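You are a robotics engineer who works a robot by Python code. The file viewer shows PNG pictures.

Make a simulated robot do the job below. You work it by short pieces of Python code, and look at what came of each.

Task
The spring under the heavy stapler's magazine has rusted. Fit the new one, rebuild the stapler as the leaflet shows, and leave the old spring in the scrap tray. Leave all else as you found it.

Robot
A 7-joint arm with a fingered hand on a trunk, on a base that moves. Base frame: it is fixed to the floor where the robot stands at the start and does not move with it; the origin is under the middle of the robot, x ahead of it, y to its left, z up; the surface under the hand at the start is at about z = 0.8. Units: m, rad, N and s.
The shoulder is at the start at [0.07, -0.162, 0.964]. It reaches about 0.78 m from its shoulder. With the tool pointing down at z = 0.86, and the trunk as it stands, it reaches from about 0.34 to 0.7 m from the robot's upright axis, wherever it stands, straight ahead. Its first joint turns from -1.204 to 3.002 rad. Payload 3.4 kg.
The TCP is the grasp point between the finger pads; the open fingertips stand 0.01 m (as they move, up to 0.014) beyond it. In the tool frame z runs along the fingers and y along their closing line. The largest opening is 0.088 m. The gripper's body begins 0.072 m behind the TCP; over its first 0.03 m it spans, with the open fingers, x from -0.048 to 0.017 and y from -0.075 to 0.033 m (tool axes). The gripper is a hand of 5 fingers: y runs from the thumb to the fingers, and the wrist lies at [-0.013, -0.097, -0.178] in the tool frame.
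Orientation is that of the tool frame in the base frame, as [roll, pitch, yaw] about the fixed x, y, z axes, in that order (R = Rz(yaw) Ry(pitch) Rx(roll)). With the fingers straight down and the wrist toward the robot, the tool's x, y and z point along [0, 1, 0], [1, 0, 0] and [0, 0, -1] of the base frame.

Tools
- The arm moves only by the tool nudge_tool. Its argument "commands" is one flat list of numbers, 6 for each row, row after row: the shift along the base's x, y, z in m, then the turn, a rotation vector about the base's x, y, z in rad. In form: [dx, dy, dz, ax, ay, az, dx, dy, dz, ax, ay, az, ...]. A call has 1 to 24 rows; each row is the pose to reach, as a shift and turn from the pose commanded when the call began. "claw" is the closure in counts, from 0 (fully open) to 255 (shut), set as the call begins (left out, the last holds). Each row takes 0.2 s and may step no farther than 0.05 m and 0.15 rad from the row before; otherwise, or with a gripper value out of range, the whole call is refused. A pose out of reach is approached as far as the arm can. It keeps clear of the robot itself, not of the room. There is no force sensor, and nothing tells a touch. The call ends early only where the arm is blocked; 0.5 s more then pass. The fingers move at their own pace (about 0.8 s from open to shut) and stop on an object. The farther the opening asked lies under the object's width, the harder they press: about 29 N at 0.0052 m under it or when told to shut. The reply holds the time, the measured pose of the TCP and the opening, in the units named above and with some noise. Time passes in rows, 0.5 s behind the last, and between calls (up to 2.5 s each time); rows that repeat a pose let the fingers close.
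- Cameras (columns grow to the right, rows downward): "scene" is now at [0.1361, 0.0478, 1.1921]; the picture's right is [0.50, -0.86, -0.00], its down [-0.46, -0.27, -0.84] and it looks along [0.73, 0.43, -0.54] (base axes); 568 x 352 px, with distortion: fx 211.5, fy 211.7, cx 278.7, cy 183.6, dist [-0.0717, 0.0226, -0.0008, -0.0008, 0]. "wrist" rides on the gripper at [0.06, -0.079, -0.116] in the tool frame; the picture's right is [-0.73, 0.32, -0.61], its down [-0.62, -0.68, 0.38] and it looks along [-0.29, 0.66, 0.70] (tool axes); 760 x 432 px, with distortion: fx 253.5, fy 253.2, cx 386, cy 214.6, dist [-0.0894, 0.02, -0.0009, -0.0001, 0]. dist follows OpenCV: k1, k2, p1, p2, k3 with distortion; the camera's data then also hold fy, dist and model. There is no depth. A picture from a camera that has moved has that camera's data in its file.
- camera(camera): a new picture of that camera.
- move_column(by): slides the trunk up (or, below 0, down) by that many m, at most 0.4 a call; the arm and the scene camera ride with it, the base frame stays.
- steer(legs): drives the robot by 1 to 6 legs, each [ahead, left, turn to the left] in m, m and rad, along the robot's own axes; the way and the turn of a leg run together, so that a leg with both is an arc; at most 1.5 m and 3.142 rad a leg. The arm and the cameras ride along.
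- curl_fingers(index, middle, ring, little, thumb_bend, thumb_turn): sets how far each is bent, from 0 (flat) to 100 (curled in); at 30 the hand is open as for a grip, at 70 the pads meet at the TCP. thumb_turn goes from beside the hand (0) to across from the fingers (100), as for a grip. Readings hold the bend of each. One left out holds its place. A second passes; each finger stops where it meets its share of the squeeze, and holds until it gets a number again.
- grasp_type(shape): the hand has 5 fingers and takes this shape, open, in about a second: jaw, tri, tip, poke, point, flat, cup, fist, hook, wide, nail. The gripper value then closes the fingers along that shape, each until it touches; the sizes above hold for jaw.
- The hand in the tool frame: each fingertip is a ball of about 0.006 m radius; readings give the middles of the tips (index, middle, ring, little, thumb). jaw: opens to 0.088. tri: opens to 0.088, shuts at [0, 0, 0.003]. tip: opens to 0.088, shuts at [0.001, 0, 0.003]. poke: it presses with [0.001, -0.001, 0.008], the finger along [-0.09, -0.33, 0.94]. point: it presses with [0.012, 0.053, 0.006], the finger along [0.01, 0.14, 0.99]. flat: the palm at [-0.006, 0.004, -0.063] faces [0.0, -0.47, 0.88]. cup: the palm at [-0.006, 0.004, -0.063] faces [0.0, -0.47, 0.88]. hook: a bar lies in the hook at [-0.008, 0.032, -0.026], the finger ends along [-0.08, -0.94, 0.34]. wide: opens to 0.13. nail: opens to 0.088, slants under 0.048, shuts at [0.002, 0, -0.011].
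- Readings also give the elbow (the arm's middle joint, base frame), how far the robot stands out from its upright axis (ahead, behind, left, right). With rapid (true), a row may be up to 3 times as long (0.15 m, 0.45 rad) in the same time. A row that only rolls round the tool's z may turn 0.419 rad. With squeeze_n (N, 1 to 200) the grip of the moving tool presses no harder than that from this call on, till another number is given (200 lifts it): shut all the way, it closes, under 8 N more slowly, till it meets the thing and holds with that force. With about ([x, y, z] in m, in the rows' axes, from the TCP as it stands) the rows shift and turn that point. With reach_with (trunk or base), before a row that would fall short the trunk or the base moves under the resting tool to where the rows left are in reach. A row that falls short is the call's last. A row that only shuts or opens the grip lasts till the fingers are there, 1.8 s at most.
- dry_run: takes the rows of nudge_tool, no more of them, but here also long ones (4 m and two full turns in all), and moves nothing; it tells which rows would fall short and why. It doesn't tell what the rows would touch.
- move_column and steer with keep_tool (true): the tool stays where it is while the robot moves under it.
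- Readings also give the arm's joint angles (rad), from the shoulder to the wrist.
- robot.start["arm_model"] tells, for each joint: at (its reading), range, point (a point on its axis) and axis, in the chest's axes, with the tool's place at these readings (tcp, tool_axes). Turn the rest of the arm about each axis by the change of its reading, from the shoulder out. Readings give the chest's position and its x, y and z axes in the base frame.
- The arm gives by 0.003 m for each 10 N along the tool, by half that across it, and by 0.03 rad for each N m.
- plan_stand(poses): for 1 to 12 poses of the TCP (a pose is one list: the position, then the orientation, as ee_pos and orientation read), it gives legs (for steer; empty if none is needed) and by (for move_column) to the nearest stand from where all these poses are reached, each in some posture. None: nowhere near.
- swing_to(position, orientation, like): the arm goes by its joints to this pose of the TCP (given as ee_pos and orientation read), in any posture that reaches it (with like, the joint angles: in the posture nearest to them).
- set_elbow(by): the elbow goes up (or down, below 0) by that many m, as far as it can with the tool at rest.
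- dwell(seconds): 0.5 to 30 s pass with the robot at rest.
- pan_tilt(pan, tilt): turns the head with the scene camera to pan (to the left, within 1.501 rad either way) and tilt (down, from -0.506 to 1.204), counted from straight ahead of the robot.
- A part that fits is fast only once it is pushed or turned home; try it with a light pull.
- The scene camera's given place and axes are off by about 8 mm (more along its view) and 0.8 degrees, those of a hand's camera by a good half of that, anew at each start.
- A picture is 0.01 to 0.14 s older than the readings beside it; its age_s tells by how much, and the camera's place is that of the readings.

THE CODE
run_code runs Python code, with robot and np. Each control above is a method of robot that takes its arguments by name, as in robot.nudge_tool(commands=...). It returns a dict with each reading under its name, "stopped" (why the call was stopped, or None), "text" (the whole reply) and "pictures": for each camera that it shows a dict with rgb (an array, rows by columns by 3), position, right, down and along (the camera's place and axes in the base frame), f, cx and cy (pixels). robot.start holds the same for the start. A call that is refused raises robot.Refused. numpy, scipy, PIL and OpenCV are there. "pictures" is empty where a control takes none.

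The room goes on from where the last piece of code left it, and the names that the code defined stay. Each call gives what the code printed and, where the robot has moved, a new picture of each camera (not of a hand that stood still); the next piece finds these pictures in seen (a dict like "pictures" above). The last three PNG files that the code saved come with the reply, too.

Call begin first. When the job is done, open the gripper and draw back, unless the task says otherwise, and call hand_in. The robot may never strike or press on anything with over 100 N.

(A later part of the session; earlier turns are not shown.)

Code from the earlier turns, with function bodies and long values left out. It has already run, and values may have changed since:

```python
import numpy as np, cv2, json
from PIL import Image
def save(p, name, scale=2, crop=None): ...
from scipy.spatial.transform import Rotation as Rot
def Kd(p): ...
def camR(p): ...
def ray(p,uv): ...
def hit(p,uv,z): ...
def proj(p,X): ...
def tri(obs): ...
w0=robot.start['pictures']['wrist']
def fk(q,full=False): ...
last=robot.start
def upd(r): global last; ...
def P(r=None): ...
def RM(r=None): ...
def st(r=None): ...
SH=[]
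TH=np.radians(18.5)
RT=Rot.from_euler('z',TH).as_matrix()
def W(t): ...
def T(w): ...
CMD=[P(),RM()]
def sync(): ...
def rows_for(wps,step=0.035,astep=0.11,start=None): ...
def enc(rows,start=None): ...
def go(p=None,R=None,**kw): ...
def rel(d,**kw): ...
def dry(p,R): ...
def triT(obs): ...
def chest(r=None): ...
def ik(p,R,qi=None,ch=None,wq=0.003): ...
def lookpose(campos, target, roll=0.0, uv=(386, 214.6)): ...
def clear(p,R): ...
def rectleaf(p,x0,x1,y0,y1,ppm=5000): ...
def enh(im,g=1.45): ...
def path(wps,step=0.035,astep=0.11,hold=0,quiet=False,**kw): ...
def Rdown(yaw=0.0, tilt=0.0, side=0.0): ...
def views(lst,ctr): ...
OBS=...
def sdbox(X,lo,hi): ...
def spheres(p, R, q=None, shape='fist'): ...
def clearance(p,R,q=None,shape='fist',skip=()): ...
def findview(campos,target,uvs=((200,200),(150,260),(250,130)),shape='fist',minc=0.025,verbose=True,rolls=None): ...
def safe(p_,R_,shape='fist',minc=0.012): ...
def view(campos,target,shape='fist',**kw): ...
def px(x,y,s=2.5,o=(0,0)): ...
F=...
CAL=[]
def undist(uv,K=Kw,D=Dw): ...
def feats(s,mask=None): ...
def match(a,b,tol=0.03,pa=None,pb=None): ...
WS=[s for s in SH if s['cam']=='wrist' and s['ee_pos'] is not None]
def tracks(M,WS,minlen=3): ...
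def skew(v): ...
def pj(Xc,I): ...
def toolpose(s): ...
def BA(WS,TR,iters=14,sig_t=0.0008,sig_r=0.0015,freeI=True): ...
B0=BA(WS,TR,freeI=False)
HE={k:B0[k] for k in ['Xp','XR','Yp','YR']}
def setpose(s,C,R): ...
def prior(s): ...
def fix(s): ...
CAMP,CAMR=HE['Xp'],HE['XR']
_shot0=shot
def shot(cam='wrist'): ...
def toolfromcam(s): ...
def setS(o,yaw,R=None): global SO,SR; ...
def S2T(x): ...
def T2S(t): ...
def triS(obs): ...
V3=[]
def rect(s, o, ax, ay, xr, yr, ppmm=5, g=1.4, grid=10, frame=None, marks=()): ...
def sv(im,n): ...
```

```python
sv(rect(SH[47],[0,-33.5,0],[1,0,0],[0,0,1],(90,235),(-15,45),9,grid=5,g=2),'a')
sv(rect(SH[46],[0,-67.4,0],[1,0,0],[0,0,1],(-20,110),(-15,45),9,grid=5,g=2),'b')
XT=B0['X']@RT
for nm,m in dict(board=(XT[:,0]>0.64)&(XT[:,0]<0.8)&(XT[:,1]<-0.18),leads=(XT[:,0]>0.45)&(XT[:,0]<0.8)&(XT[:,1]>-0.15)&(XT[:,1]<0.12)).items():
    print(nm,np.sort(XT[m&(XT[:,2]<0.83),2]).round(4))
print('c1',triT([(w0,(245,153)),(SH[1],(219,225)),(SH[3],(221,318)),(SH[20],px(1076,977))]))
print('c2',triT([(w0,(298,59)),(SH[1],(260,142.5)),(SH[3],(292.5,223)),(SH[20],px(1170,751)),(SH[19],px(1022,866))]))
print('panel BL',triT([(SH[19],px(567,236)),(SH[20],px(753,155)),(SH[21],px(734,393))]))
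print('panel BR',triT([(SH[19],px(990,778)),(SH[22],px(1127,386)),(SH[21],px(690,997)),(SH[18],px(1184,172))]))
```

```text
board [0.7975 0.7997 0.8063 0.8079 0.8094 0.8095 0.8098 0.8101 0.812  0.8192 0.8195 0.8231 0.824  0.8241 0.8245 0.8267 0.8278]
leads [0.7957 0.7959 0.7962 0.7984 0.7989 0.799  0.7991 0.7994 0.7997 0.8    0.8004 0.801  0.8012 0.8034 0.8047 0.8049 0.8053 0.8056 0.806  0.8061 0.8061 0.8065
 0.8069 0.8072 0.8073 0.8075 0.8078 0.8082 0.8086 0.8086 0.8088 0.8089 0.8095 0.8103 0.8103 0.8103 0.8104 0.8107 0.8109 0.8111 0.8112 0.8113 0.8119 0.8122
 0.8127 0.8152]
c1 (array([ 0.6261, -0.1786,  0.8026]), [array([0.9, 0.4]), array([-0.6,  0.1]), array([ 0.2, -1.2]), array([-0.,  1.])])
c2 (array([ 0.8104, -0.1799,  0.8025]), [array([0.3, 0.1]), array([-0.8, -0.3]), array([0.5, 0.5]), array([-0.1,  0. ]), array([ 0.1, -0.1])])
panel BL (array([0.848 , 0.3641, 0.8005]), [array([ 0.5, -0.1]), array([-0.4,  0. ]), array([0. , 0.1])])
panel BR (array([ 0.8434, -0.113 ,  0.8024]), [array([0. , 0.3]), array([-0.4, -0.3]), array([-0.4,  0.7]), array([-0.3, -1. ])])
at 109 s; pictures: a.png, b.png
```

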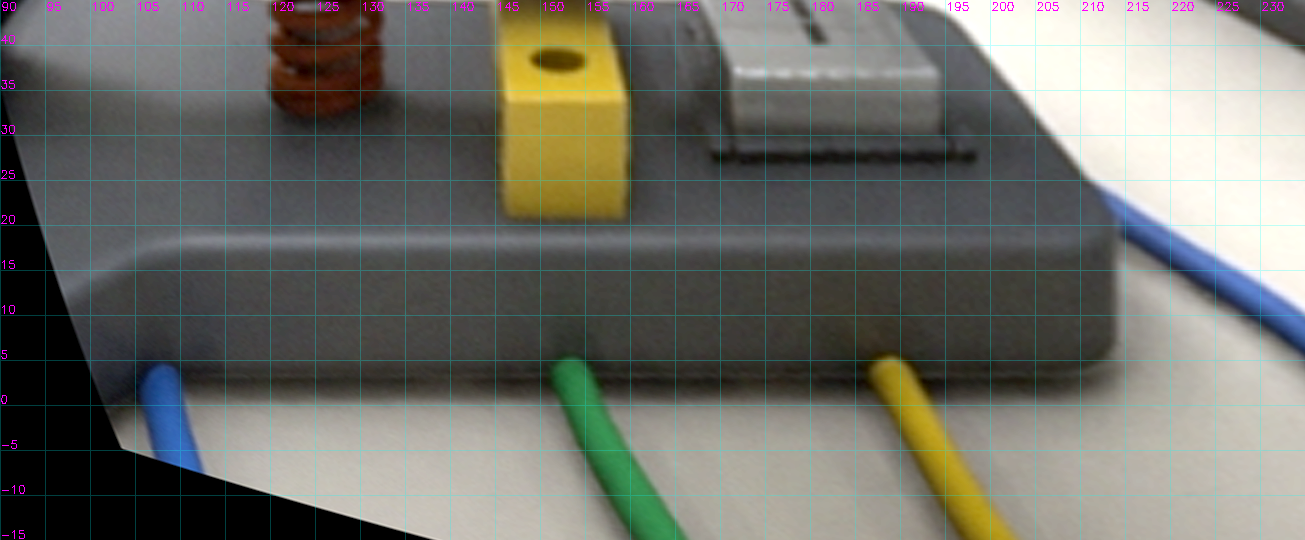

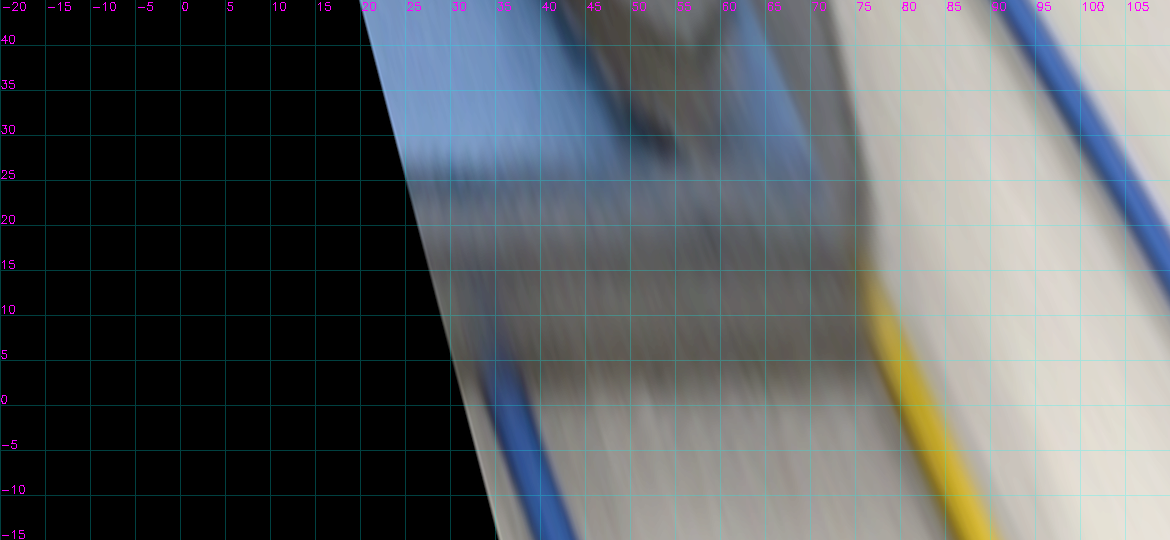

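```python
rel([-0.04,-0.05,0.08])
go([0.56,-0.05,1.08],Rdown(0.9,0.2))
def claw(c,n=1,**kw):
    r=upd(robot.nudge_tool(commands=[0.0]*6*n,claw=int(c),**kw)); return r
FT={}
for sh in ['jaw','tri','tip','nail']:
    r=upd(robot.grasp_type(shape=sh)); FT[sh]=[]
    for c_ in [0,60,110,150,180,210,235,255]:
        r=claw(c_,2); FT[sh].append((c_,r['grip_width'],np.array(r['fingertips'])*1000,r['bend']))
        print(sh,c_,r['grip_width'],r['bend'],(np.array(r['fingertips'])*1000).round(1).tolist())
claw(0)
```

```text
at T [0.6977 0.0849 1.0419] err mm(T) [-1.4  1.   2.2] ang [-0.001  0.002 -0.001] w 0.0807 q [1.243, 0.836, -1.473, 1.429, 0.155, 0.553, 0.265]
at T [ 0.5587 -0.0502  1.0798] err mm(T) [-1.3 -0.2 -0.2] ang [ 0.002 -0.003 -0.004] w 0.0807 q [2.499, 1.134, -2.581, 1.918, -0.815, 0.571, 2.51]
jaw 0 0.0806 [31.0, 30.0, 30.0, 31.0, 34.0, 97.0] [[5.2, 50.5, 2.6], [-9.1, 49.5, 2.5], [-22.8, 49.9, -0.6], [-36.1, 48.8, -17.4], [-0.1, -49.4, 0.8]]
jaw 60 0.0668 [40.0, 39.0, 39.0, 41.0, 40.0, 99.0] [[5.0, 39.1, 3.0], [-8.9, 39.8, 2.4], [-23.2, 41.0, 0.1], [-35.1, 40.1, -12.5], [0.2, -40.6, 3.5]]
jaw 110 0.0494 [48.0, 48.0, 47.0, 47.0, 48.0, 100.0] [[5.3, 30.0, 3.6], [-9.5, 29.7, 3.3], [-23.3, 32.1, -0.5], [-35.4, 33.2, -9.4], [-0.5, -31.7, 3.2]]
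jaw 150 0.0351 [54.0, 54.0, 53.0, 53.0, 54.0, 100.0] [[4.4, 23.7, 3.3], [-9.3, 23.0, 4.2], [-23.1, 25.2, -0.7], [-36.2, 26.1, -9.9], [0.1, -24.3, 1.3]]
jaw 180 0.0248 [59.0, 58.0, 58.0, 58.0, 58.0, 100.0] [[5.2, 17.8, 3.0], [-9.0, 18.7, 2.9], [-23.2, 18.8, -0.4], [-35.1, 20.5, -10.1], [0.5, -18.1, 2.4]]
jaw 210 0.0152 [70.0, 66.0, 63.0, 63.0, 65.0, 100.0] [[5.5, 7.9, 2.1], [-9.0, 11.7, 2.4], [-23.3, 15.0, -1.0], [-36.1, 15.9, -10.4], [1.1, -6.4, -0.1]]
jaw 235 0.0077 [67.0, 68.0, 67.0, 67.0, 67.0, 100.0] [[5.0, 10.6, 3.5], [-9.0, 8.5, 3.3], [-22.9, 8.7, 0.1], [-36.3, 12.0, -9.9], [0.0, -10.1, 1.7]]
jaw 255 0.0 [71.0, 71.0, 71.0, 71.0, 74.0, 100.0] [[5.8, 0.3, 3.2], [-9.6, 1.9, 2.9], [-22.8, 1.6, -0.2], [-35.6, 4.1, -9.6], [-1.2, 1.7, -0.5]]
tri 0 0.0811 [31.0, 30.0, 95.0, 96.0, 34.0, 97.0] [[7.5, 49.3, 1.8], [-8.5, 49.6, 2.7], [-19.8, -5.7, -45.9], [-29.9, -6.2, -52.8], [0.0, -50.0, 0.9]]
tri 60 0.0704 [40.0, 39.0, 95.0, 96.0, 37.0, 98.0] [[6.8, 38.8, 3.4], [-8.4, 39.7, 3.3], [-21.1, -6.6, -46.9], [-30.7, -7.7, -52.5], [0.3, -40.9, 3.0]]
tri 110 0.0484 [48.0, 47.0, 95.0, 96.0, 49.0, 100.0] [[7.2, 29.8, 3.2], [-7.5, 31.1, 3.0], [-21.3, -5.9, -46.0], [-29.6, -6.9, -52.4], [0.3, -31.0, 2.0]]
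tri 150 0.0341 [53.0, 53.0, 95.0, 96.0, 55.0, 100.0] [[7.4, 23.3, 2.5], [-7.0, 24.1, 4.6], [-21.3, -5.9, -46.0], [-30.3, -6.5, -51.9], [-0.6, -24.7, 2.8]]
tri 180 0.024 [61.0, 61.0, 95.0, 96.0, 61.0, 100.0] [[7.5, 16.0, 2.9], [-6.5, 16.3, 3.4], [-21.4, -5.9, -47.4], [-30.3, -6.5, -51.9], [0.1, -14.1, 2.5]]
tri 210 0.0146 [64.0, 65.0, 95.0, 96.0, 64.0, 100.0] [[7.6, 13.1, 2.9], [-7.4, 12.3, 2.1], [-21.4, -5.9, -47.4], [-30.3, -6.5, -51.9], [-0.5, -11.0, 1.7]]
tri 235 0.0054 [68.0, 69.0, 95.0, 96.0, 68.0, 100.0] [[7.1, 9.3, 1.8], [-8.6, 7.4, 3.6], [-21.4, -5.9, -47.4], [-30.3, -6.5, -51.9], [0.2, -5.2, 0.9]]
tri 255 0.0 [72.0, 72.0, 98.0, 99.0, 73.0, 100.0] [[6.6, 0.1, 1.6], [-8.6, 1.7, 2.1], [-20.7, -5.8, -50.0], [-30.0, -6.8, -55.5], [0.6, 2.4, 0.1]]
tip 0 0.0825 [30.0, 93.0, 95.0, 97.0, 35.0, 98.0] [[0.0, 49.1, 2.0], [-7.7, -2.9, -40.8], [-21.5, -6.4, -45.7], [-30.7, -7.3, -53.0], [-0.7, -50.3, 0.8]]
tip 60 0.0678 [39.0, 93.0, 95.0, 96.0, 40.0, 99.0] [[0.8, 39.9, 3.8], [-8.1, -2.9, -40.2], [-21.5, -6.4, -45.7], [-30.4, -6.2, -52.1], [0.4, -39.8, 2.3]]
tip 110 0.05 [47.0, 93.0, 95.0, 96.0, 48.0, 100.0] [[0.8, 30.0, 3.3], [-8.1, -2.9, -40.2], [-21.5, -6.4, -45.7], [-30.4, -6.2, -52.1], [0.0, -31.9, 2.2]]
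tip 150 0.0367 [53.0, 93.0, 95.0, 96.0, 53.0, 100.0] [[0.1, 24.5, 2.7], [-7.5, -2.9, -39.3], [-21.5, -6.4, -45.7], [-30.0, -7.3, -52.1], [-0.8, -25.2, 2.0]]
tip 180 0.0222 [58.0, 93.0, 95.0, 96.0, 60.0, 100.0] [[-0.9, 18.2, 4.3], [-7.5, -2.9, -39.3], [-21.5, -6.4, -45.7], [-30.6, -7.2, -51.7], [0.3, -19.0, 3.6]]
tip 210 0.0121 [64.0, 93.0, 95.0, 96.0, 65.0, 100.0] [[-0.1, 12.5, 2.8], [-7.2, -2.7, -39.6], [-20.2, -6.1, -46.7], [-30.6, -7.2, -51.7], [0.0, -11.9, 1.7]]
tip 235 0.0058 [67.0, 93.0, 95.0, 96.0, 68.0, 100.0] [[1.1, 8.1, 2.7], [-7.2, -2.7, -39.6], [-20.2, -6.1, -46.7], [-30.6, -7.2, -51.7], [0.0, -8.2, 3.3]]
tip 255 0.0 [82.0, 95.0, 98.0, 99.0, 76.0, 100.0] [[7.0, -21.8, -11.4], [-8.0, -0.4, -44.0], [-20.5, -5.7, -51.0], [-29.6, -7.3, -55.3], [-2.3, 13.3, -6.2]]
nail 0 0.0787 [33.0, 93.0, 95.0, 96.0, 35.0, 98.0] [[0.7, 45.2, 2.8], [-7.7, -2.5, -39.3], [-20.7, -6.1, -46.9], [-32.0, -6.8, -51.5], [-0.4, -49.4, 0.8]]
nail 60 0.0694 [58.0, 96.0, 97.0, 98.0, 52.0, 100.0] [[0.8, 19.7, 1.9], [-6.7, -3.0, -43.1], [-20.9, -6.1, -48.3], [-30.3, -7.2, -53.9], [0.7, -22.3, 1.0]]
nail 110 0.05 [55.0, 93.0, 95.0, 96.0, 38.0, 100.0] [[0.6, 30.2, -9.1], [-6.4, -2.7, -39.6], [-20.4, -5.5, -47.5], [-31.4, -7.0, -51.8], [0.1, -30.2, -9.6]]
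nail 150 0.0362 [62.0, 93.0, 95.0, 96.0, 42.0, 100.0] [[1.3, 23.6, -9.7], [-6.4, -2.7, -39.6], [-20.4, -5.5, -47.5], [-31.4, -7.0, -51.8], [0.8, -24.2, -12.2]]
nail 180 0.0253 [69.0, 93.0, 95.0, 96.0, 50.0, 100.0] [[0.3, 19.3, -10.6], [-6.9, -3.2, -39.5], [-21.5, -5.6, -46.1], [-30.1, -7.3, -52.2], [0.8, -19.4, -10.8]]
nail 210 0.0157 [72.0, 93.0, 95.0, 96.0, 50.0, 100.0] [[1.4, 14.4, -10.8], [-7.1, -3.0, -40.4], [-21.5, -5.6, -46.1], [-30.1, -7.3, -52.2], [2.4, -13.9, -12.0]]
nail 235 0.0059 [74.0, 93.0, 95.0, 96.0, 50.0, 100.0] [[2.7, 9.0, -9.9], [-7.1, -3.0, -40.4], [-20.2, -6.1, -47.1], [-31.2, -7.1, -51.6], [2.6, -10.8, -10.5]]
nail 255 0.0 [76.0, 96.0, 98.0, 99.0, 57.0, 100.0] [[2.7, 3.9, -10.5], [-7.0, -3.3, -44.1], [-20.6, -5.8, -49.8], [-29.5, -7.0, -54.5], [1.8, -3.5, -12.0]]
at 160 s; pictures: scene, wrist
```

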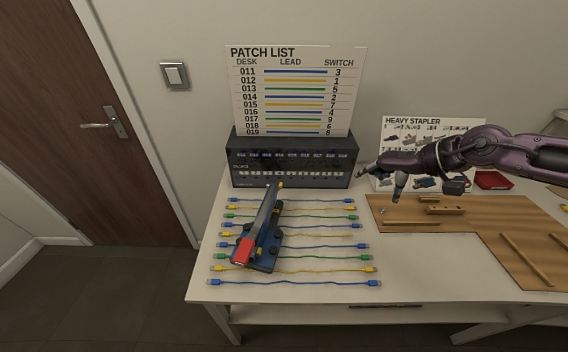

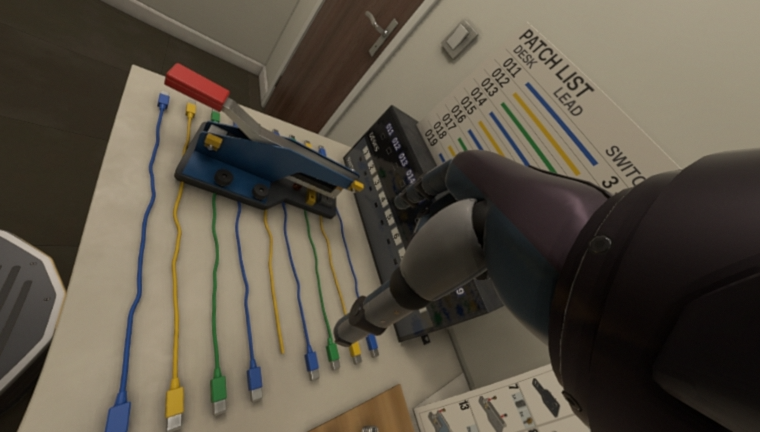

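```python
a=shot('scene'); hc=T(a['position']); print(hc,T(a['along']))
def swing(p,R,like=None):
    kw={} if like is None else {'like':[float(x) for x in like]}
    r=upd(robot.swing_to(position=[float(x) for x in W(p)],orientation=[float(x) for x in Rot.from_matrix(RT@R).as_euler('xyz')],**kw))
    if r['stopped']: print('STOPPED',r['stopped']); sync(); raise RuntimeError
    CMD[0],CMD[1]=W(p),RT@R
    print('swung',T(P()),T(P()-CMD[0])*1000,r['joint angles'],'elbow',T(r['elbow'])); return r
QN=np.array([1.7,0.6,-1.6,1.6,1.1,-0.9,1.0])
d=np.array([np.cos(0.6),0,-np.sin(0.6)])
best=None
for ang in np.arange(-1.5,1.6,0.3):
    x=-d; z0=np.cross(x,[0,1,0.]); z0/=np.linalg.norm(z0)
    R_=np.array([x,np.cross(z0,x),z0]).T@Rot.from_euler('x',ang).as_matrix()
    p_=hc+d*0.22+R_@[0,0,0.03]
    q,ep,ea=ik(W(p_),RT@R_,QN); print(round(ang,1),p_,R_[:,2],q.round(2),round(ep,4),round(ea,3))
```

```text
[0.2218 0.1609 1.3963] [ 0.7318  0.0013 -0.6815]
-1.5 [0.4022 0.1909 1.2703] [-0.0399  0.9975 -0.0584] [ 0.87  0.82 -0.69  2.48  0.49 -0.15  1.61] 0.0137 0.069
-1.2 [0.3973 0.1889 1.2631] [-0.2046  0.932  -0.2991] [ 1.24  1.01 -0.96  2.46  1.65 -0.12  0.69] 0.0 0.0
-0.9 [0.3929 0.1844 1.2567] [-0.351   0.7833 -0.513 ] [ 1.14  0.8  -0.62  2.3   2.03 -0.7   0.4 ] 0.0 0.0
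-0.6 [0.3894 0.1779 1.2516] [-0.466   0.5646 -0.6812] [ 1.32  0.72 -0.69  2.12  2.21 -1.03  0.31] 0.0 0.0
-0.3 [0.3872 0.1698 1.2484] [-0.5394  0.2955 -0.7885] [ 1.49  0.62 -0.8   1.95  2.32 -1.31  0.26] 0.0 0.0
0.0 [0.3865 0.1609 1.2473] [-0.5646 -0.     -0.8253] [ 1.95  0.62 -1.37  1.77  2.66 -1.38 -0.06] 0.0 0.0
0.3 [0.3872 0.1521 1.2484] [-0.5394 -0.2955 -0.7885] [ 2.29  0.53 -1.8   1.77  2.83 -1.38 -0.29] 0.0182 0.12
0.6 [0.3894 0.144  1.2516] [-0.466  -0.5646 -0.6812] [ 2.48  0.4  -1.99  1.81  2.83 -1.38 -0.41] 0.0426 0.273
0.9 [0.3929 0.1374 1.2567] [-0.351  -0.7833 -0.513 ] [ 2.7   0.19 -2.22  1.85  2.83 -1.38 -0.64] 0.0628 0.395
1.2 [0.3973 0.133  1.2631] [-0.2046 -0.932  -0.2991] [ 2.94 -0.16 -2.46  1.88  2.83 -1.38 -1.03] 0.0732 0.456
1.5 [0.4022 0.131  1.2703] [-0.0399 -0.9975 -0.0584] [ 2.94 -0.37 -2.54  1.87  2.79 -1.38 -1.18] 0.0929 0.416
at 160 s; pictures: none, as the robot has not moved
```

```python
ang=-0.9
R_=np.array([x,np.cross(z0,x),z0]).T@Rot.from_euler('x',ang).as_matrix(); p_=hc+d*0.22+R_@[0,0,0.03]
q,_,_=ik(W(p_),RT@R_,QN)
go([0.52,-0.02,1.15])
swing(p_,R_,q)
upd(robot.pan_tilt(pan=0.0,tilt=0.6))
def toolframe(s):
    tp,tR=toolpose(s)
    return lambda X: (tp+np.array(X,float)/1000@tR.T)@RT
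HS={}
ims=[];wims=[]
for sh,c_ in [('jaw',185),('tri',185),('tip',185),('nail',185)]:
    upd(robot.grasp_type(shape=sh)); claw(c_,5); s=shot('scene'); w=shot(); HS[sh]=(s,w)
    ft=np.array(last['fingertips'])*1000
    ims.append(rect(s,[0,0,0],[0,1,0],[0,0,-1],(-80,70),(-25,120),4,frame=toolframe(s),marks=[(f[1],-f[2]) for f in ft[[0,4]]]))
    wi=cv2.resize(enh(w['rgb'])[130:330,330:530],None,fx=3,fy=3,interpolation=cv2.INTER_CUBIC)
    tp,tR=toolfromcam(w)
    for f in ft:
        u=proj(w,tp+tR@f/1000)[0]; rr=253*6/np.linalg.norm(f-CAMP*1000)*3
        cv2.circle(wi,(int((u[0]-330+.5)*3),int((u[1]-130+.5)*3)),int(rr),(255,0,0),1)
    wims.append(wi)
sv(np.vstack([np.hstack(ims[:2]),np.hstack(ims[2:])]),'a'); sv(np.vstack([np.hstack(wims[:2]),np.hstack(wims[2:])]),'b')
```

```text
at T [ 0.5192 -0.0193  1.15  ] err mm(T) [-0.8  0.7  0. ] ang [ 0.002 -0.004 -0.004] w 0.0827 q [2.536, 1.23, -2.272, 2.065, -1.052, 0.803, 2.916]
swung [0.3917 0.1842 1.2575] [-1.1717 -0.1969  0.8124] [2.189, 1.025, -1.922, 2.306, 0.464, 0.377, 2.046] elbow [ 0.3073 -0.2477  1.2851]
at 178 s; pictures: scene, wrist, a.png, b.png
```

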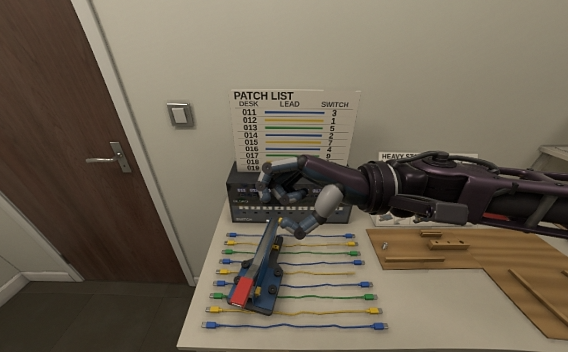

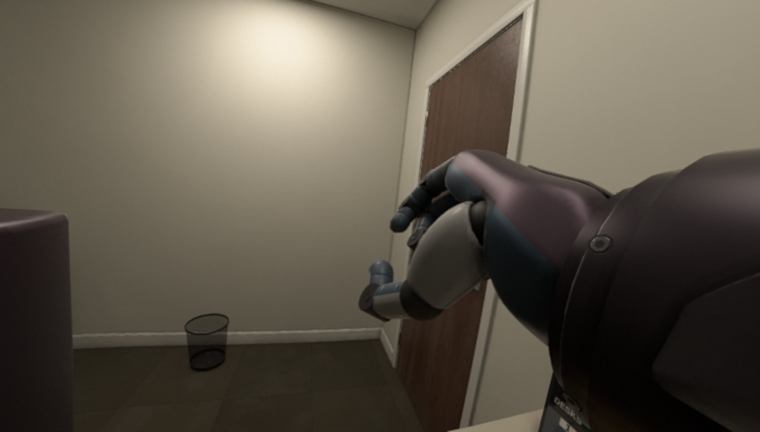

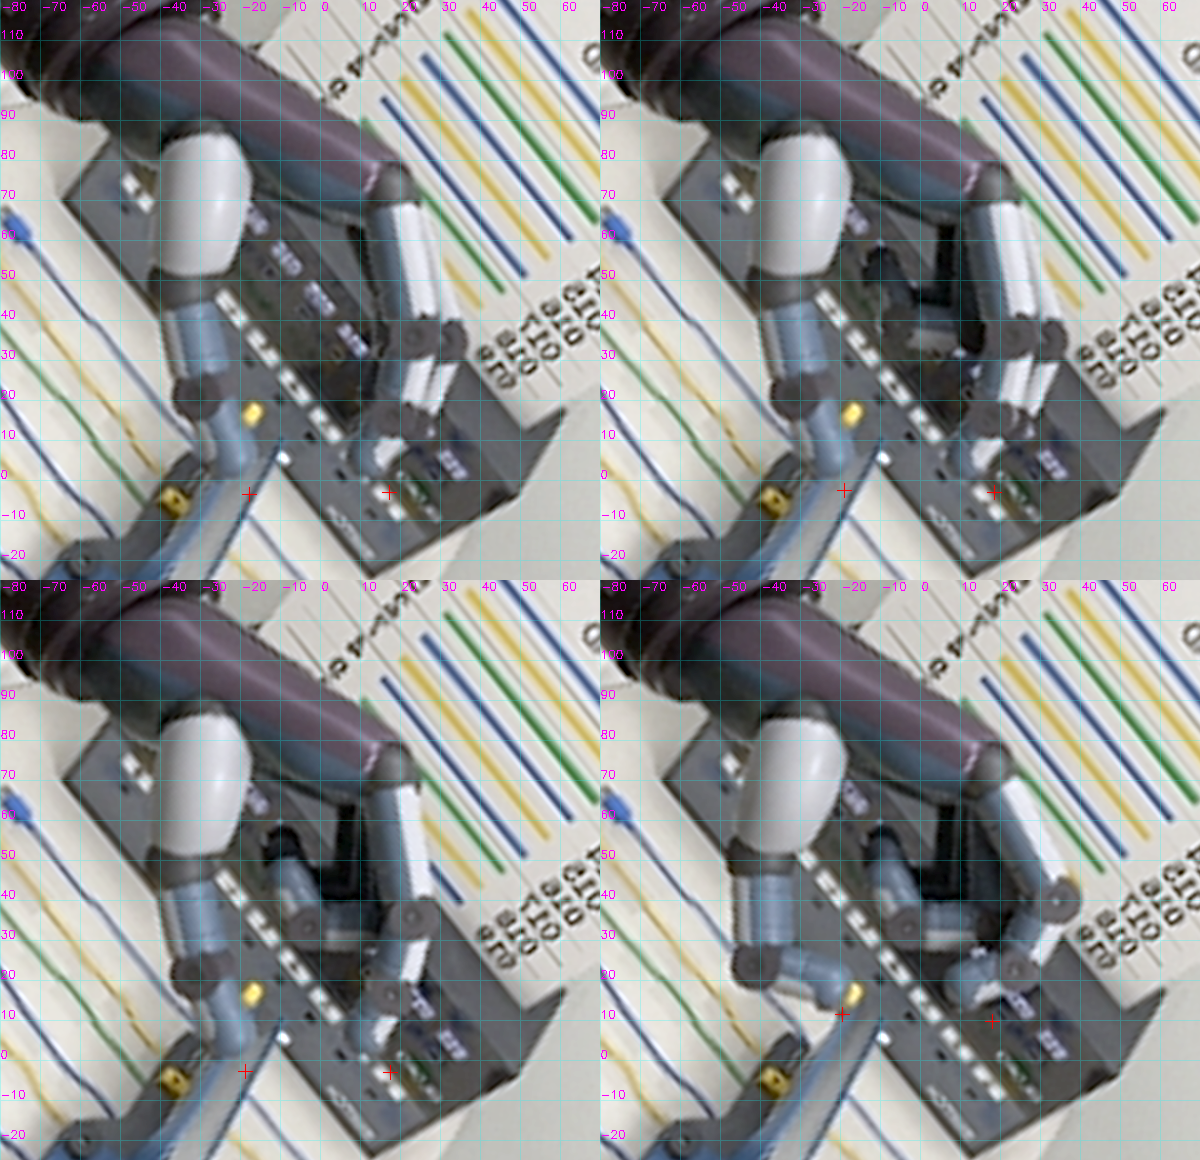

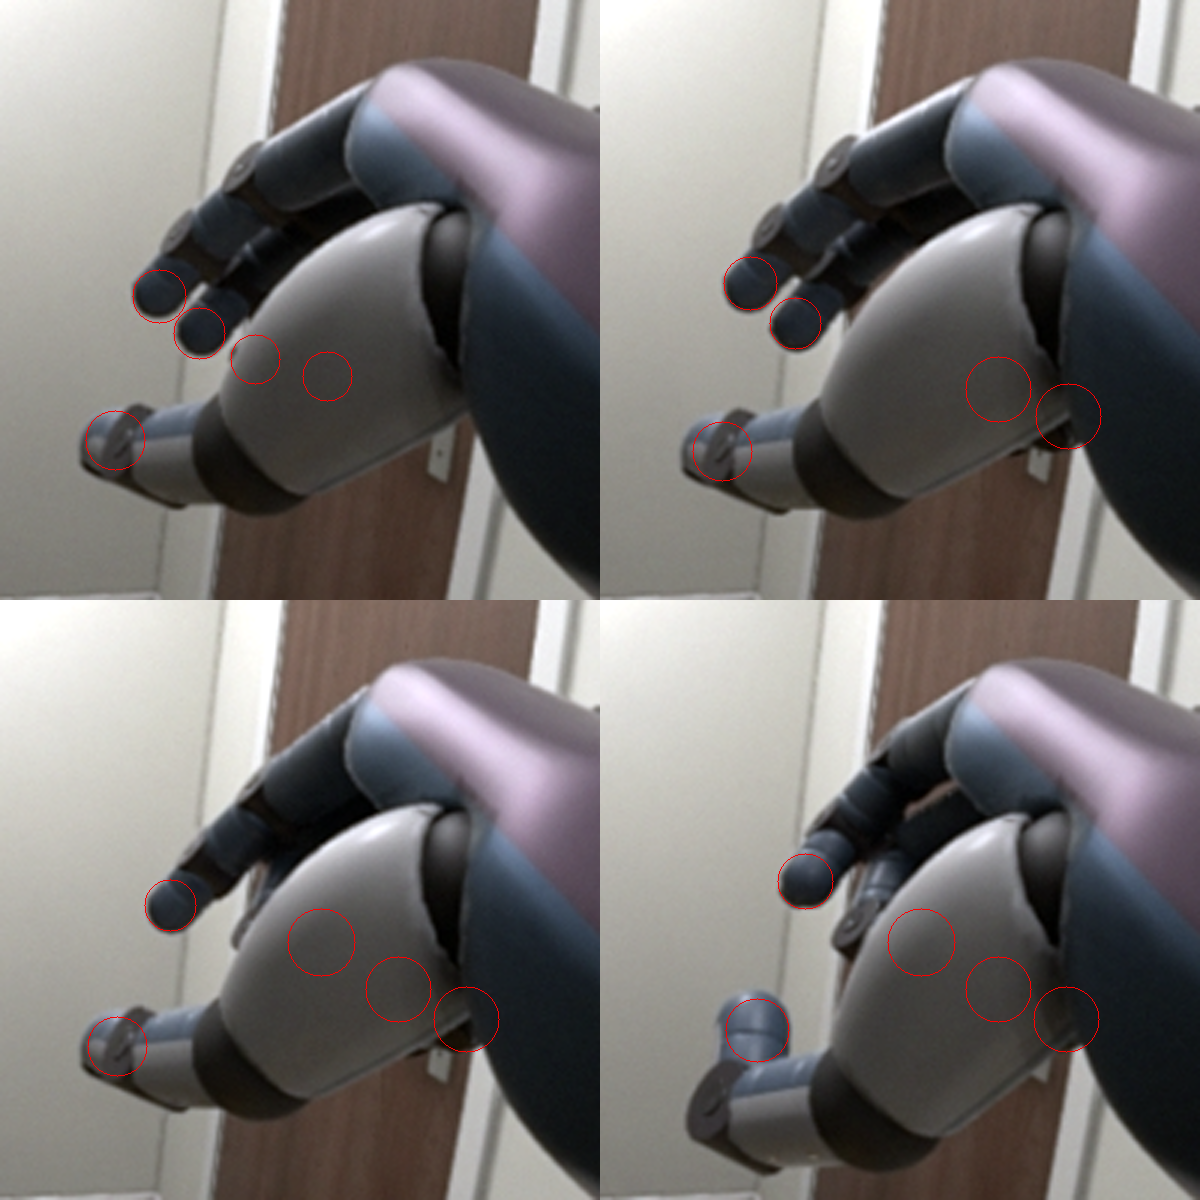

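```python
upd(robot.grasp_type(shape='fist'))
p_=np.array([0.56,0.0,1.12]); R_=Rdown(0.2,0.25)
q,ep,ea=ik(W(p_),RT@R_,QN); print(q,ep,ea)
swing(p_,R_,q)
def base_T():
    x,y,h=last['robot x, y, heading']; t=T([x,y,0]); return t[0],t[1],h-TH
def drive(u,v,h=0.0,**kw):
    u0,v0,h0=base_T(); d=Rot.from_euler('z',-h0).apply([u-u0,v-v0,0])
    legs=[[float(d[0]),float(d[1]),0.0]]
    if abs(h-h0)>0.01: legs.append([0.0,0.0,float(h-h0)])
    r=upd(robot.steer(legs=legs,**kw)); sync(); print('base',np.round(base_T(),3),'stopped',r['stopped'],'tcp',T(P()))
    return r
drive(0.09,-0.28)
upd(robot.pan_tilt(pan=0.0,tilt=1.1)); a=shot('scene'); save(a,'a.png',2.5)
```

```text
[ 1.8487  1.1365 -1.5642  2.2886  1.0682 -1.1947  1.0733] 1.5741553939865528e-06 6.790864575997403e-06
swung [0.5596 0.0003 1.1198] [-0.371   0.3449 -0.2   ] [1.824, 1.133, -1.531, 2.286, 1.073, -1.208, 1.066] elbow [ 0.3029 -0.2666  1.2263]
base [ 0.087 -0.286 -0.009] stopped None tcp [ 0.5681 -0.4521  1.1211]
at 186 s; pictures: scene, wrist, a.png
```

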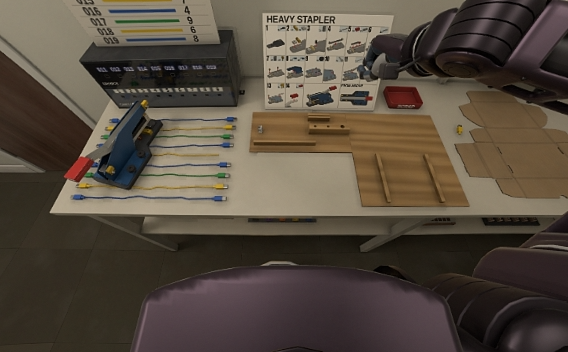

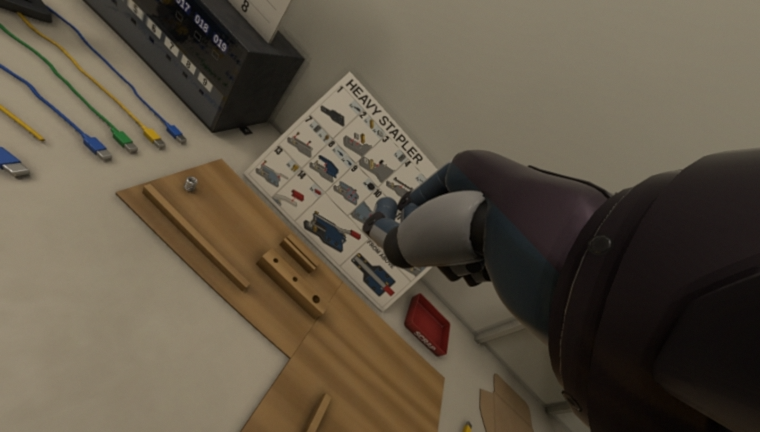

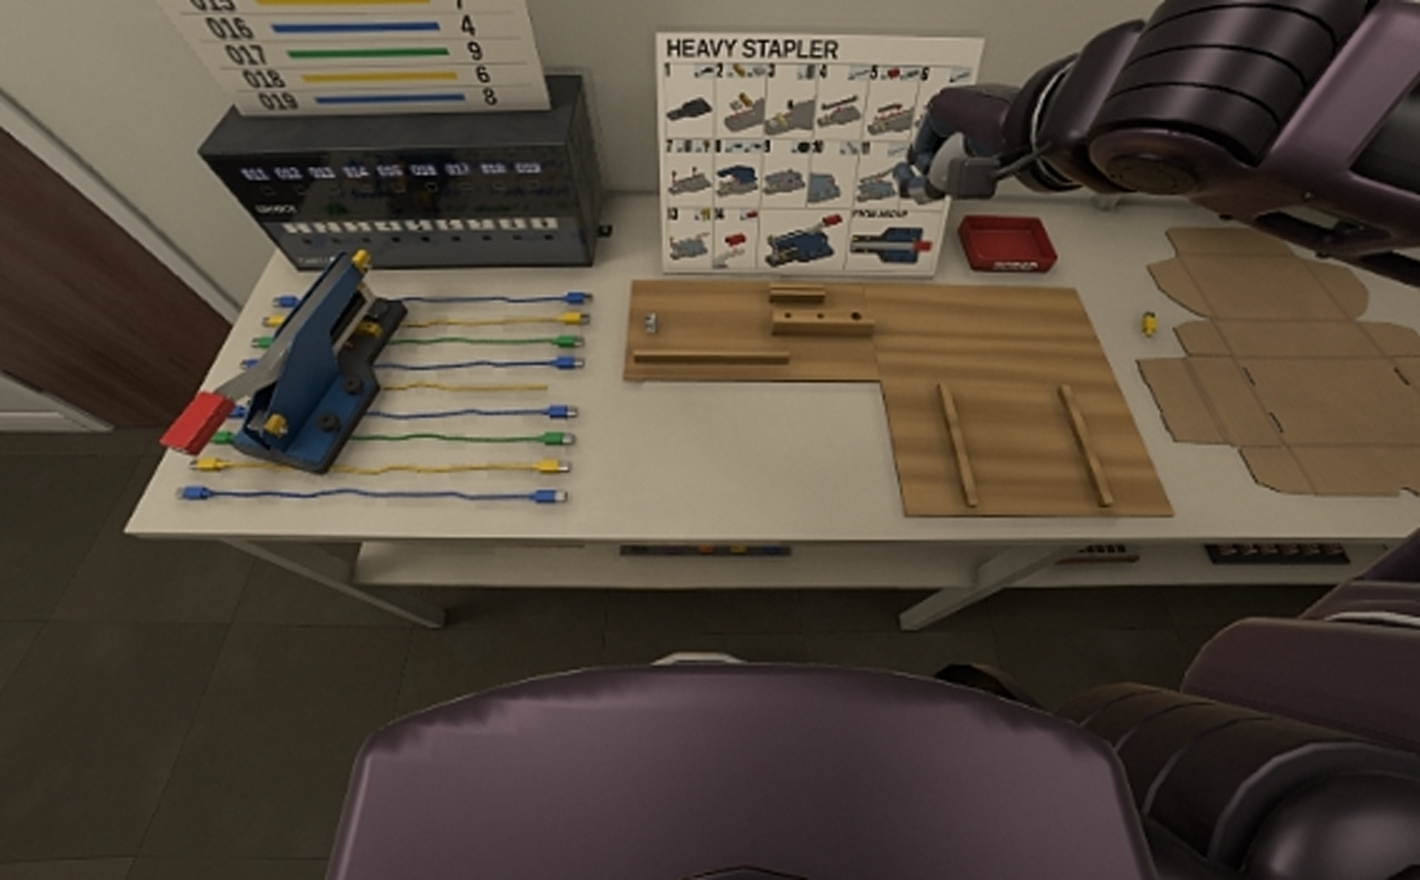

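```python
OBS['board']=([0.62,-0.55,0.8],[0.82,-0.17,0.83])
drive(0.13,-0.22)
V4=[]
for cp_,tg in [((0.62,-0.42,1.04),(0.74,-0.43,0.81)),((0.66,-0.30,1.0),(0.75,-0.42,0.81)),((0.64,-0.22,1.0),(0.71,-0.24,0.81)),((0.70,-0.52,1.03),(0.75,-0.42,0.81)),((0.55,-0.55,1.05),(0.54,-0.68,0.81)),((0.62,-0.68,1.05),(0.54,-0.68,0.81))]:
    s=view(cp_,tg,uvs=((200,200),(170,260),(250,150)),minc=0.025)
    if s: V4.append(s)
for s,n in zip(V4[:3],'abc'): save(enh(s['rgb'],1.3),n+'.png',2.5,crop=(0,0,520,432))
```

```text
base [ 0.133 -0.22  -0.013] stopped None tcp [ 0.6106 -0.3849  1.1216]
(0.62, -0.42, 1.04) (array([ 0.7015, -0.5148,  0.9447]), array([ 1.51,  1.  , -1.75,  1.75,  0.71, -1.11,  1.13]), np.float64(-0.7), (200, 200), (np.float64(0.08805444541481192), 'leaf'))
at T [ 0.7012 -0.5157  0.9441] err mm(T) [-0.4 -0.9 -0.6] ang [ 0.005 -0.003  0.003] w 0.0804 q [1.463, 1.009, -1.689, 1.761, 0.698, -1.131, 1.115]
shot 58
(0.66, -0.3, 1.0) (array([ 0.7533, -0.4218,  0.9656]), array([ 1.74,  0.44, -2.2 ,  1.57,  0.64, -1.38,  1.33]), np.float64(-1.6), (170, 260), (np.float64(0.040315244605499546), 'leaf'))
at T [ 0.7532 -0.4222  0.9661] err mm(T) [-0.2 -0.4  0.5] ang [ 0.001 -0.004 -0.001] w 0.0804 q [1.707, 0.471, -2.129, 1.583, 0.602, -1.417, 1.286]
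shot 59
(0.64, -0.22, 1.0) (array([ 0.7598, -0.2831,  0.9201]), array([ 1.61,  0.36, -2.01,  1.48,  0.72, -1.  ,  1.13]), np.float64(-1.3), (170, 260), (np.float64(0.030348340502921158), 'leaf'))
at T [ 0.7585 -0.2844  0.9193] err mm(T) [-1.3 -1.3 -0.8] ang [ 0.004 -0.002 -0.002] w 0.0804 q [1.576, 0.37, -1.974, 1.484, 0.691, -1.021, 1.129]
shot 60
(0.7, -0.52, 1.03) (array([ 0.6996, -0.5556,  0.8768]), array([ 1.41,  0.97, -1.75,  1.26,  1.42, -0.94,  1.36]), np.float64(1.4), (170, 260), (np.float64(0.053078047136568864), 'board'))
at T [ 0.6989 -0.5555  0.8773] err mm(T) [-0.8  0.1  0.5] ang [ 0.001 -0.001 -0.002] w 0.0804 q [1.44, 0.972, -1.785, 1.274, 1.424, -0.937, 1.379]
shot 61
(0.55, -0.55, 1.05) (array([ 0.6359, -0.6454,  0.9592]), array([ 1.77,  1.16, -2.  ,  1.67,  1.03, -1.16,  0.05]), np.float64(-2.8), (170, 260), (np.float64(0.13653219794183094), 'leaf'))
at T [ 0.6358 -0.6472  0.9571] err mm(T) [-0.1 -1.8 -2.1] ang [-0.002  0.003 -0.002] w 0.0804 q [1.723, 1.164, -1.944, 1.677, 1.014, -1.176, 0.042]
shot 62
(0.62, -0.68, 1.05) (array([ 0.6027, -0.7766,  0.9271]), array([ 1.52,  1.03, -1.79,  0.76,  1.44, -1.27,  0.12]), np.float64(2.9), (170, 260), (np.float64(0.12515942170823294), 'table'))
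at T [ 0.6012 -0.7773  0.9253] err mm(T) [-1.5 -0.8 -1.8] ang [ 0.004 -0.001  0.003] w 0.0804 q [1.531, 1.035, -1.803, 0.77, 1.449, -1.257, 0.126]
shot 63
at 203 s; pictures: scene, wrist, a.png, b.png, c.png
```

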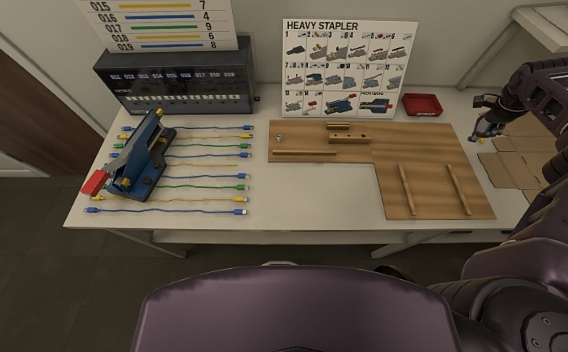

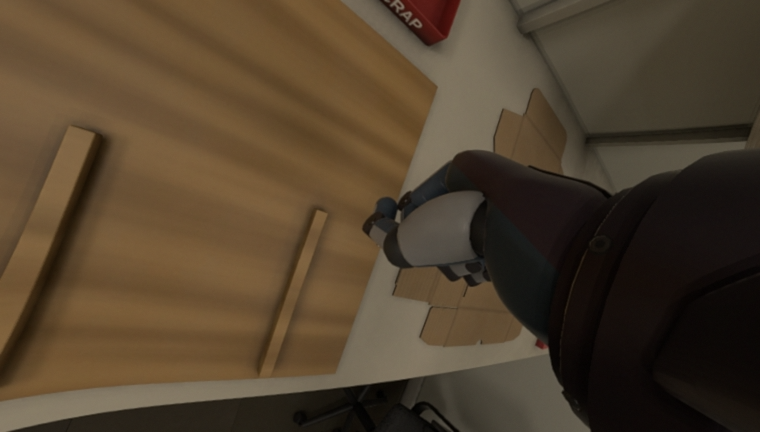

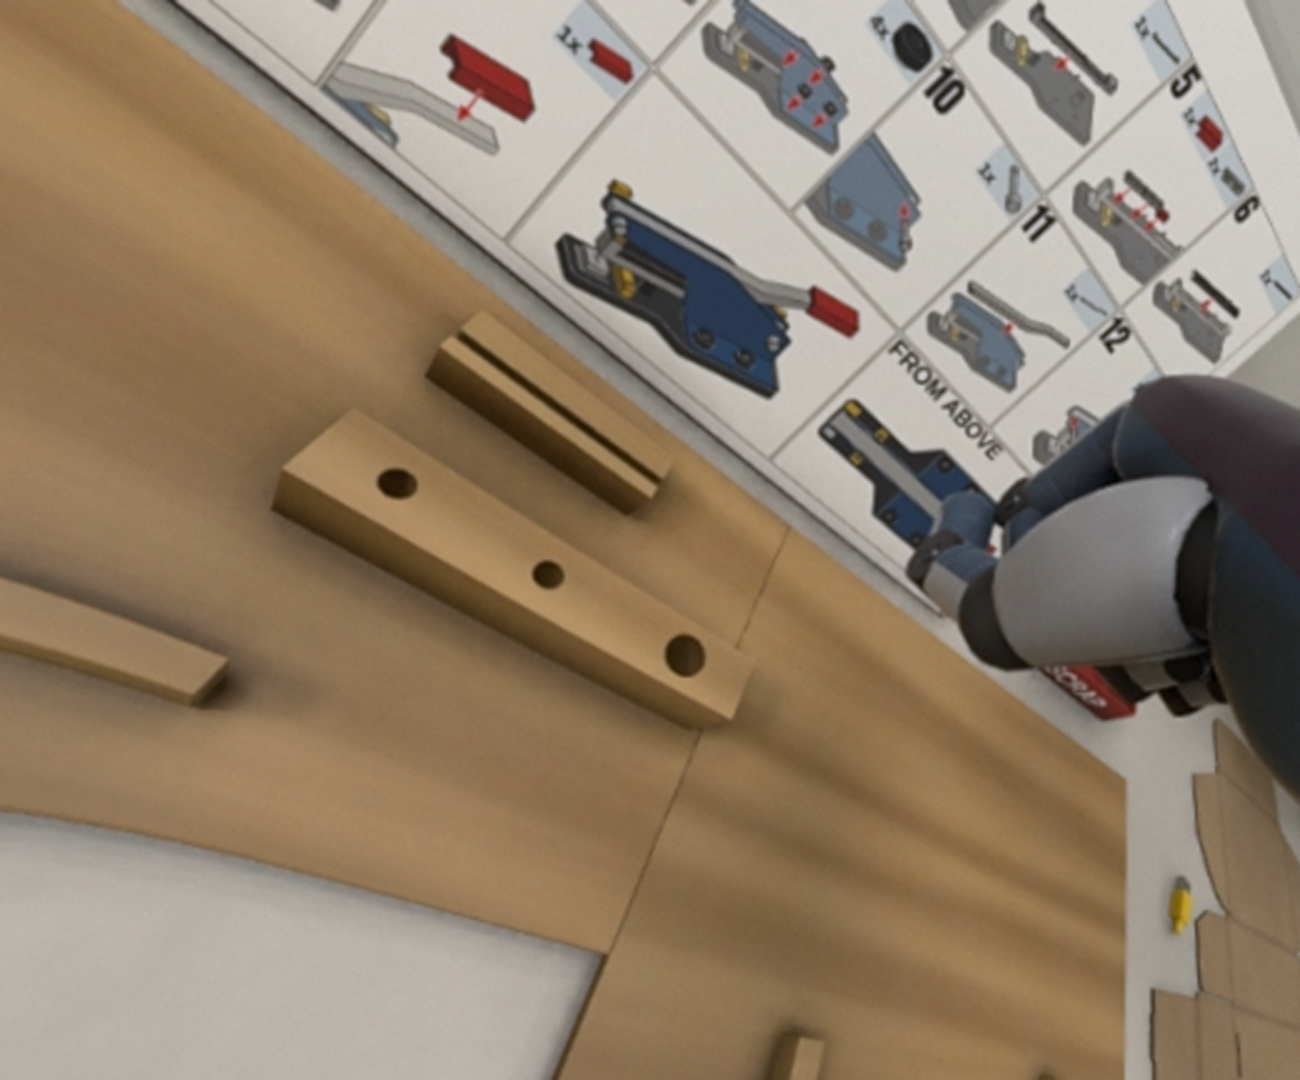

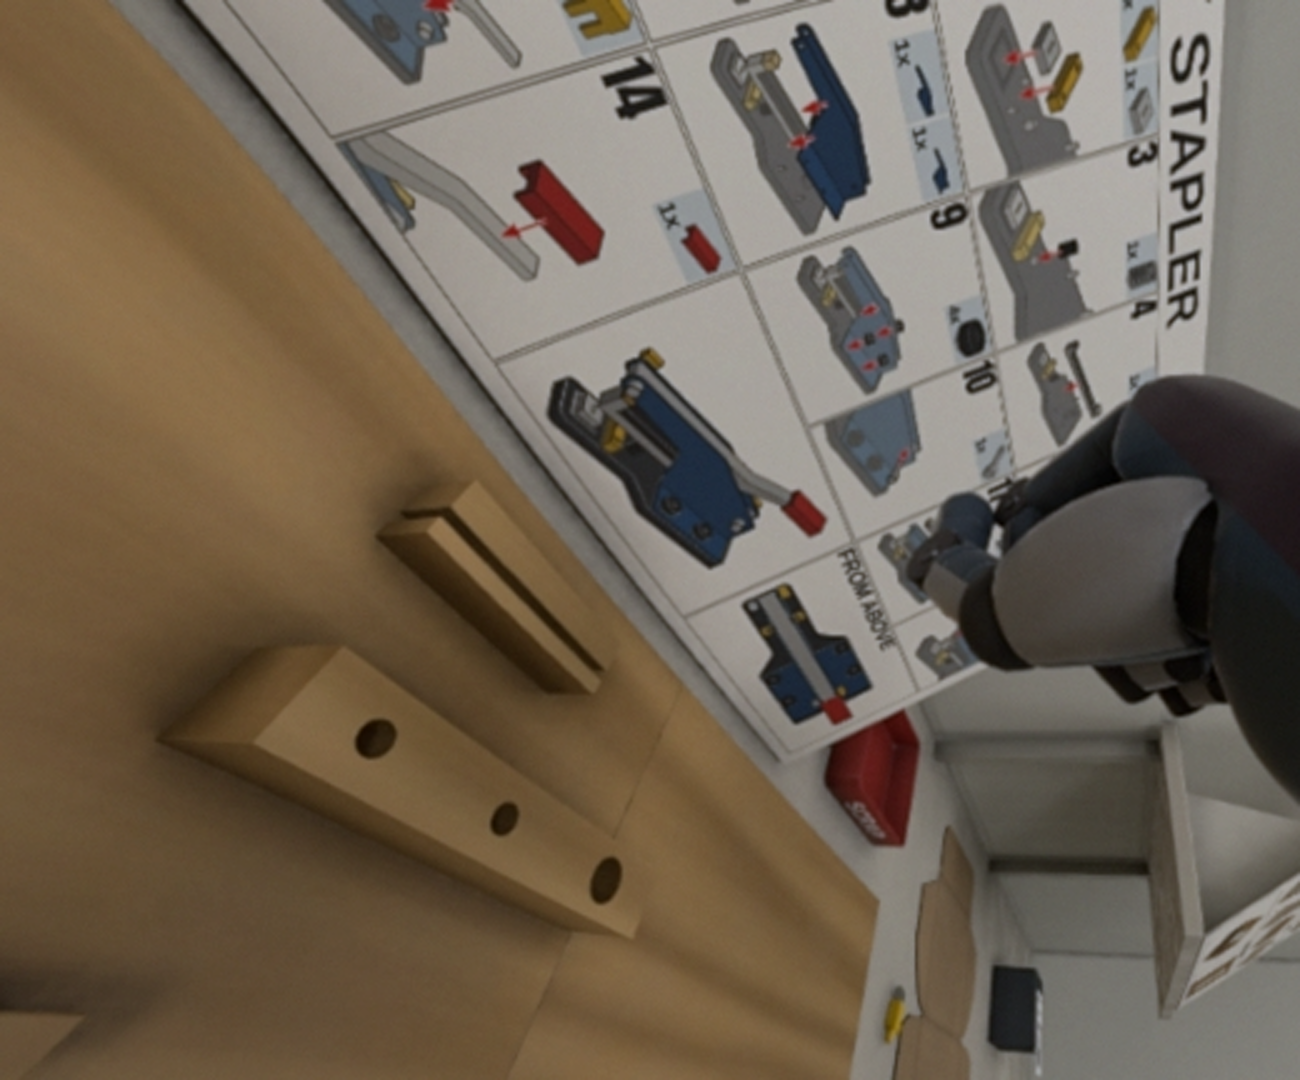

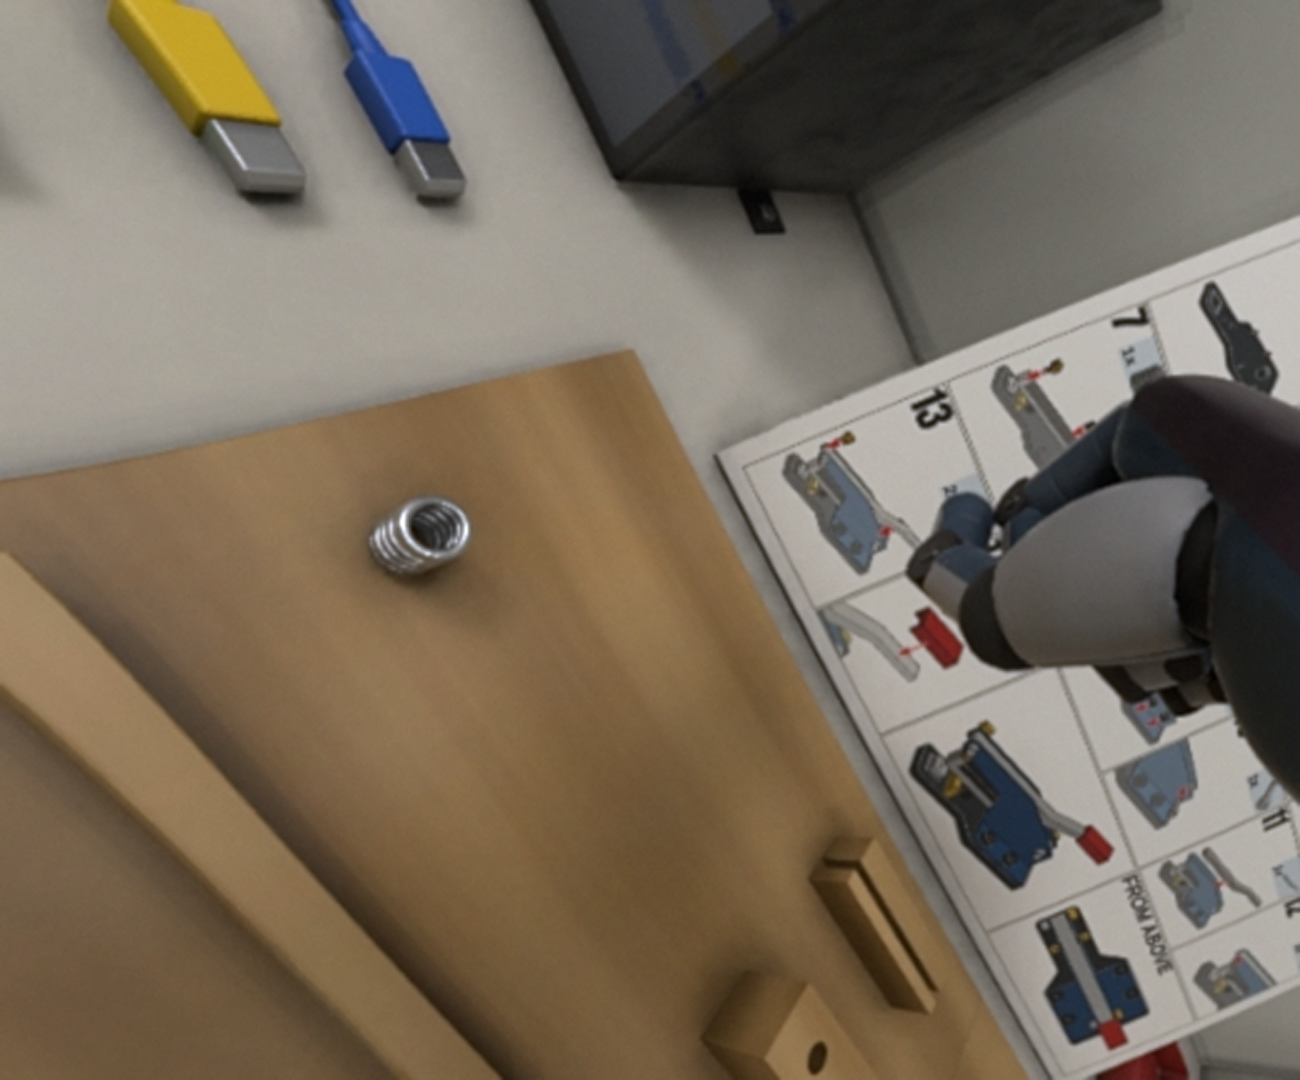

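```python
G={'h1':{58:(397,483),59:(376,738),60:(817,1057)},'h2':{58:(548,574),59:(504,818)},'h3':{58:(685,655),59:(606,879)},
 'blkTL':{58:(283,470),59:(255,743)},'blkBL':{58:(272,509),59:(159,738),60:(705,1043)},
 'slotA':{58:(457,337),59:(441,515)},'slotB':{58:(660,481),59:(606,671)},'slotbase':{58:(427,374),59:(379,537),60:(811,878)},
 }
for k,o in G.items(): print(k,triT([(SH[i],px(*uv)) for i,uv in o.items()]))
TF=lambda X: np.array(X,float)/1000
sv(rect(SH[58],[0,0,826],[0,-1,0],[1,0,0],(350,510),(690,810),7,frame=TF,g=1.2),'a')
sv(rect(SH[61],[0,0,826],[0,-1,0],[1,0,0],(350,510),(690,810),7,frame=TF,g=1.2),'b')
save(enh(SH[62]['rgb'],1.3),'c.png',2.5,crop=(0,0,520,432))
```

```text
h1 (array([ 0.7106, -0.4024,  0.8365]), [array([ 0.1, -0.2]), array([0.1, 0.6]), array([-0.1, -0.3])])
h2 (array([ 0.7107, -0.4474,  0.8357]), [array([ 0.1, -0.1]), array([-0.1,  0.1])])
h3 (array([ 0.7102, -0.4974,  0.8359]), [array([ 0.2, -0.2]), array([-0.2,  0.2])])
blkTL (array([ 0.6991, -0.3831,  0.8352]), [array([ 0.5, -0.3]), array([-0.8,  0.5])])
blkBL (array([ 0.6986, -0.3829,  0.8091]), [array([-0.2, -0.7]), array([1.3, 2.2]), array([-0.5, -1.2])])
slotA (array([ 0.7691, -0.384 ,  0.8244]), [array([-0.,  0.]), array([ 0.1, -0. ])])
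slotB (array([ 0.7698, -0.4625,  0.8267]), [array([ 0.6, -0.6]), array([-0.8,  0.5])])
slotbase (array([ 0.7613, -0.3836,  0.8082]), [array([-0., -0.]), array([ 0.2, -0.1]), array([-0.1,  0.1])])
at 203 s; pictures: a.png, b.png, c.png
```

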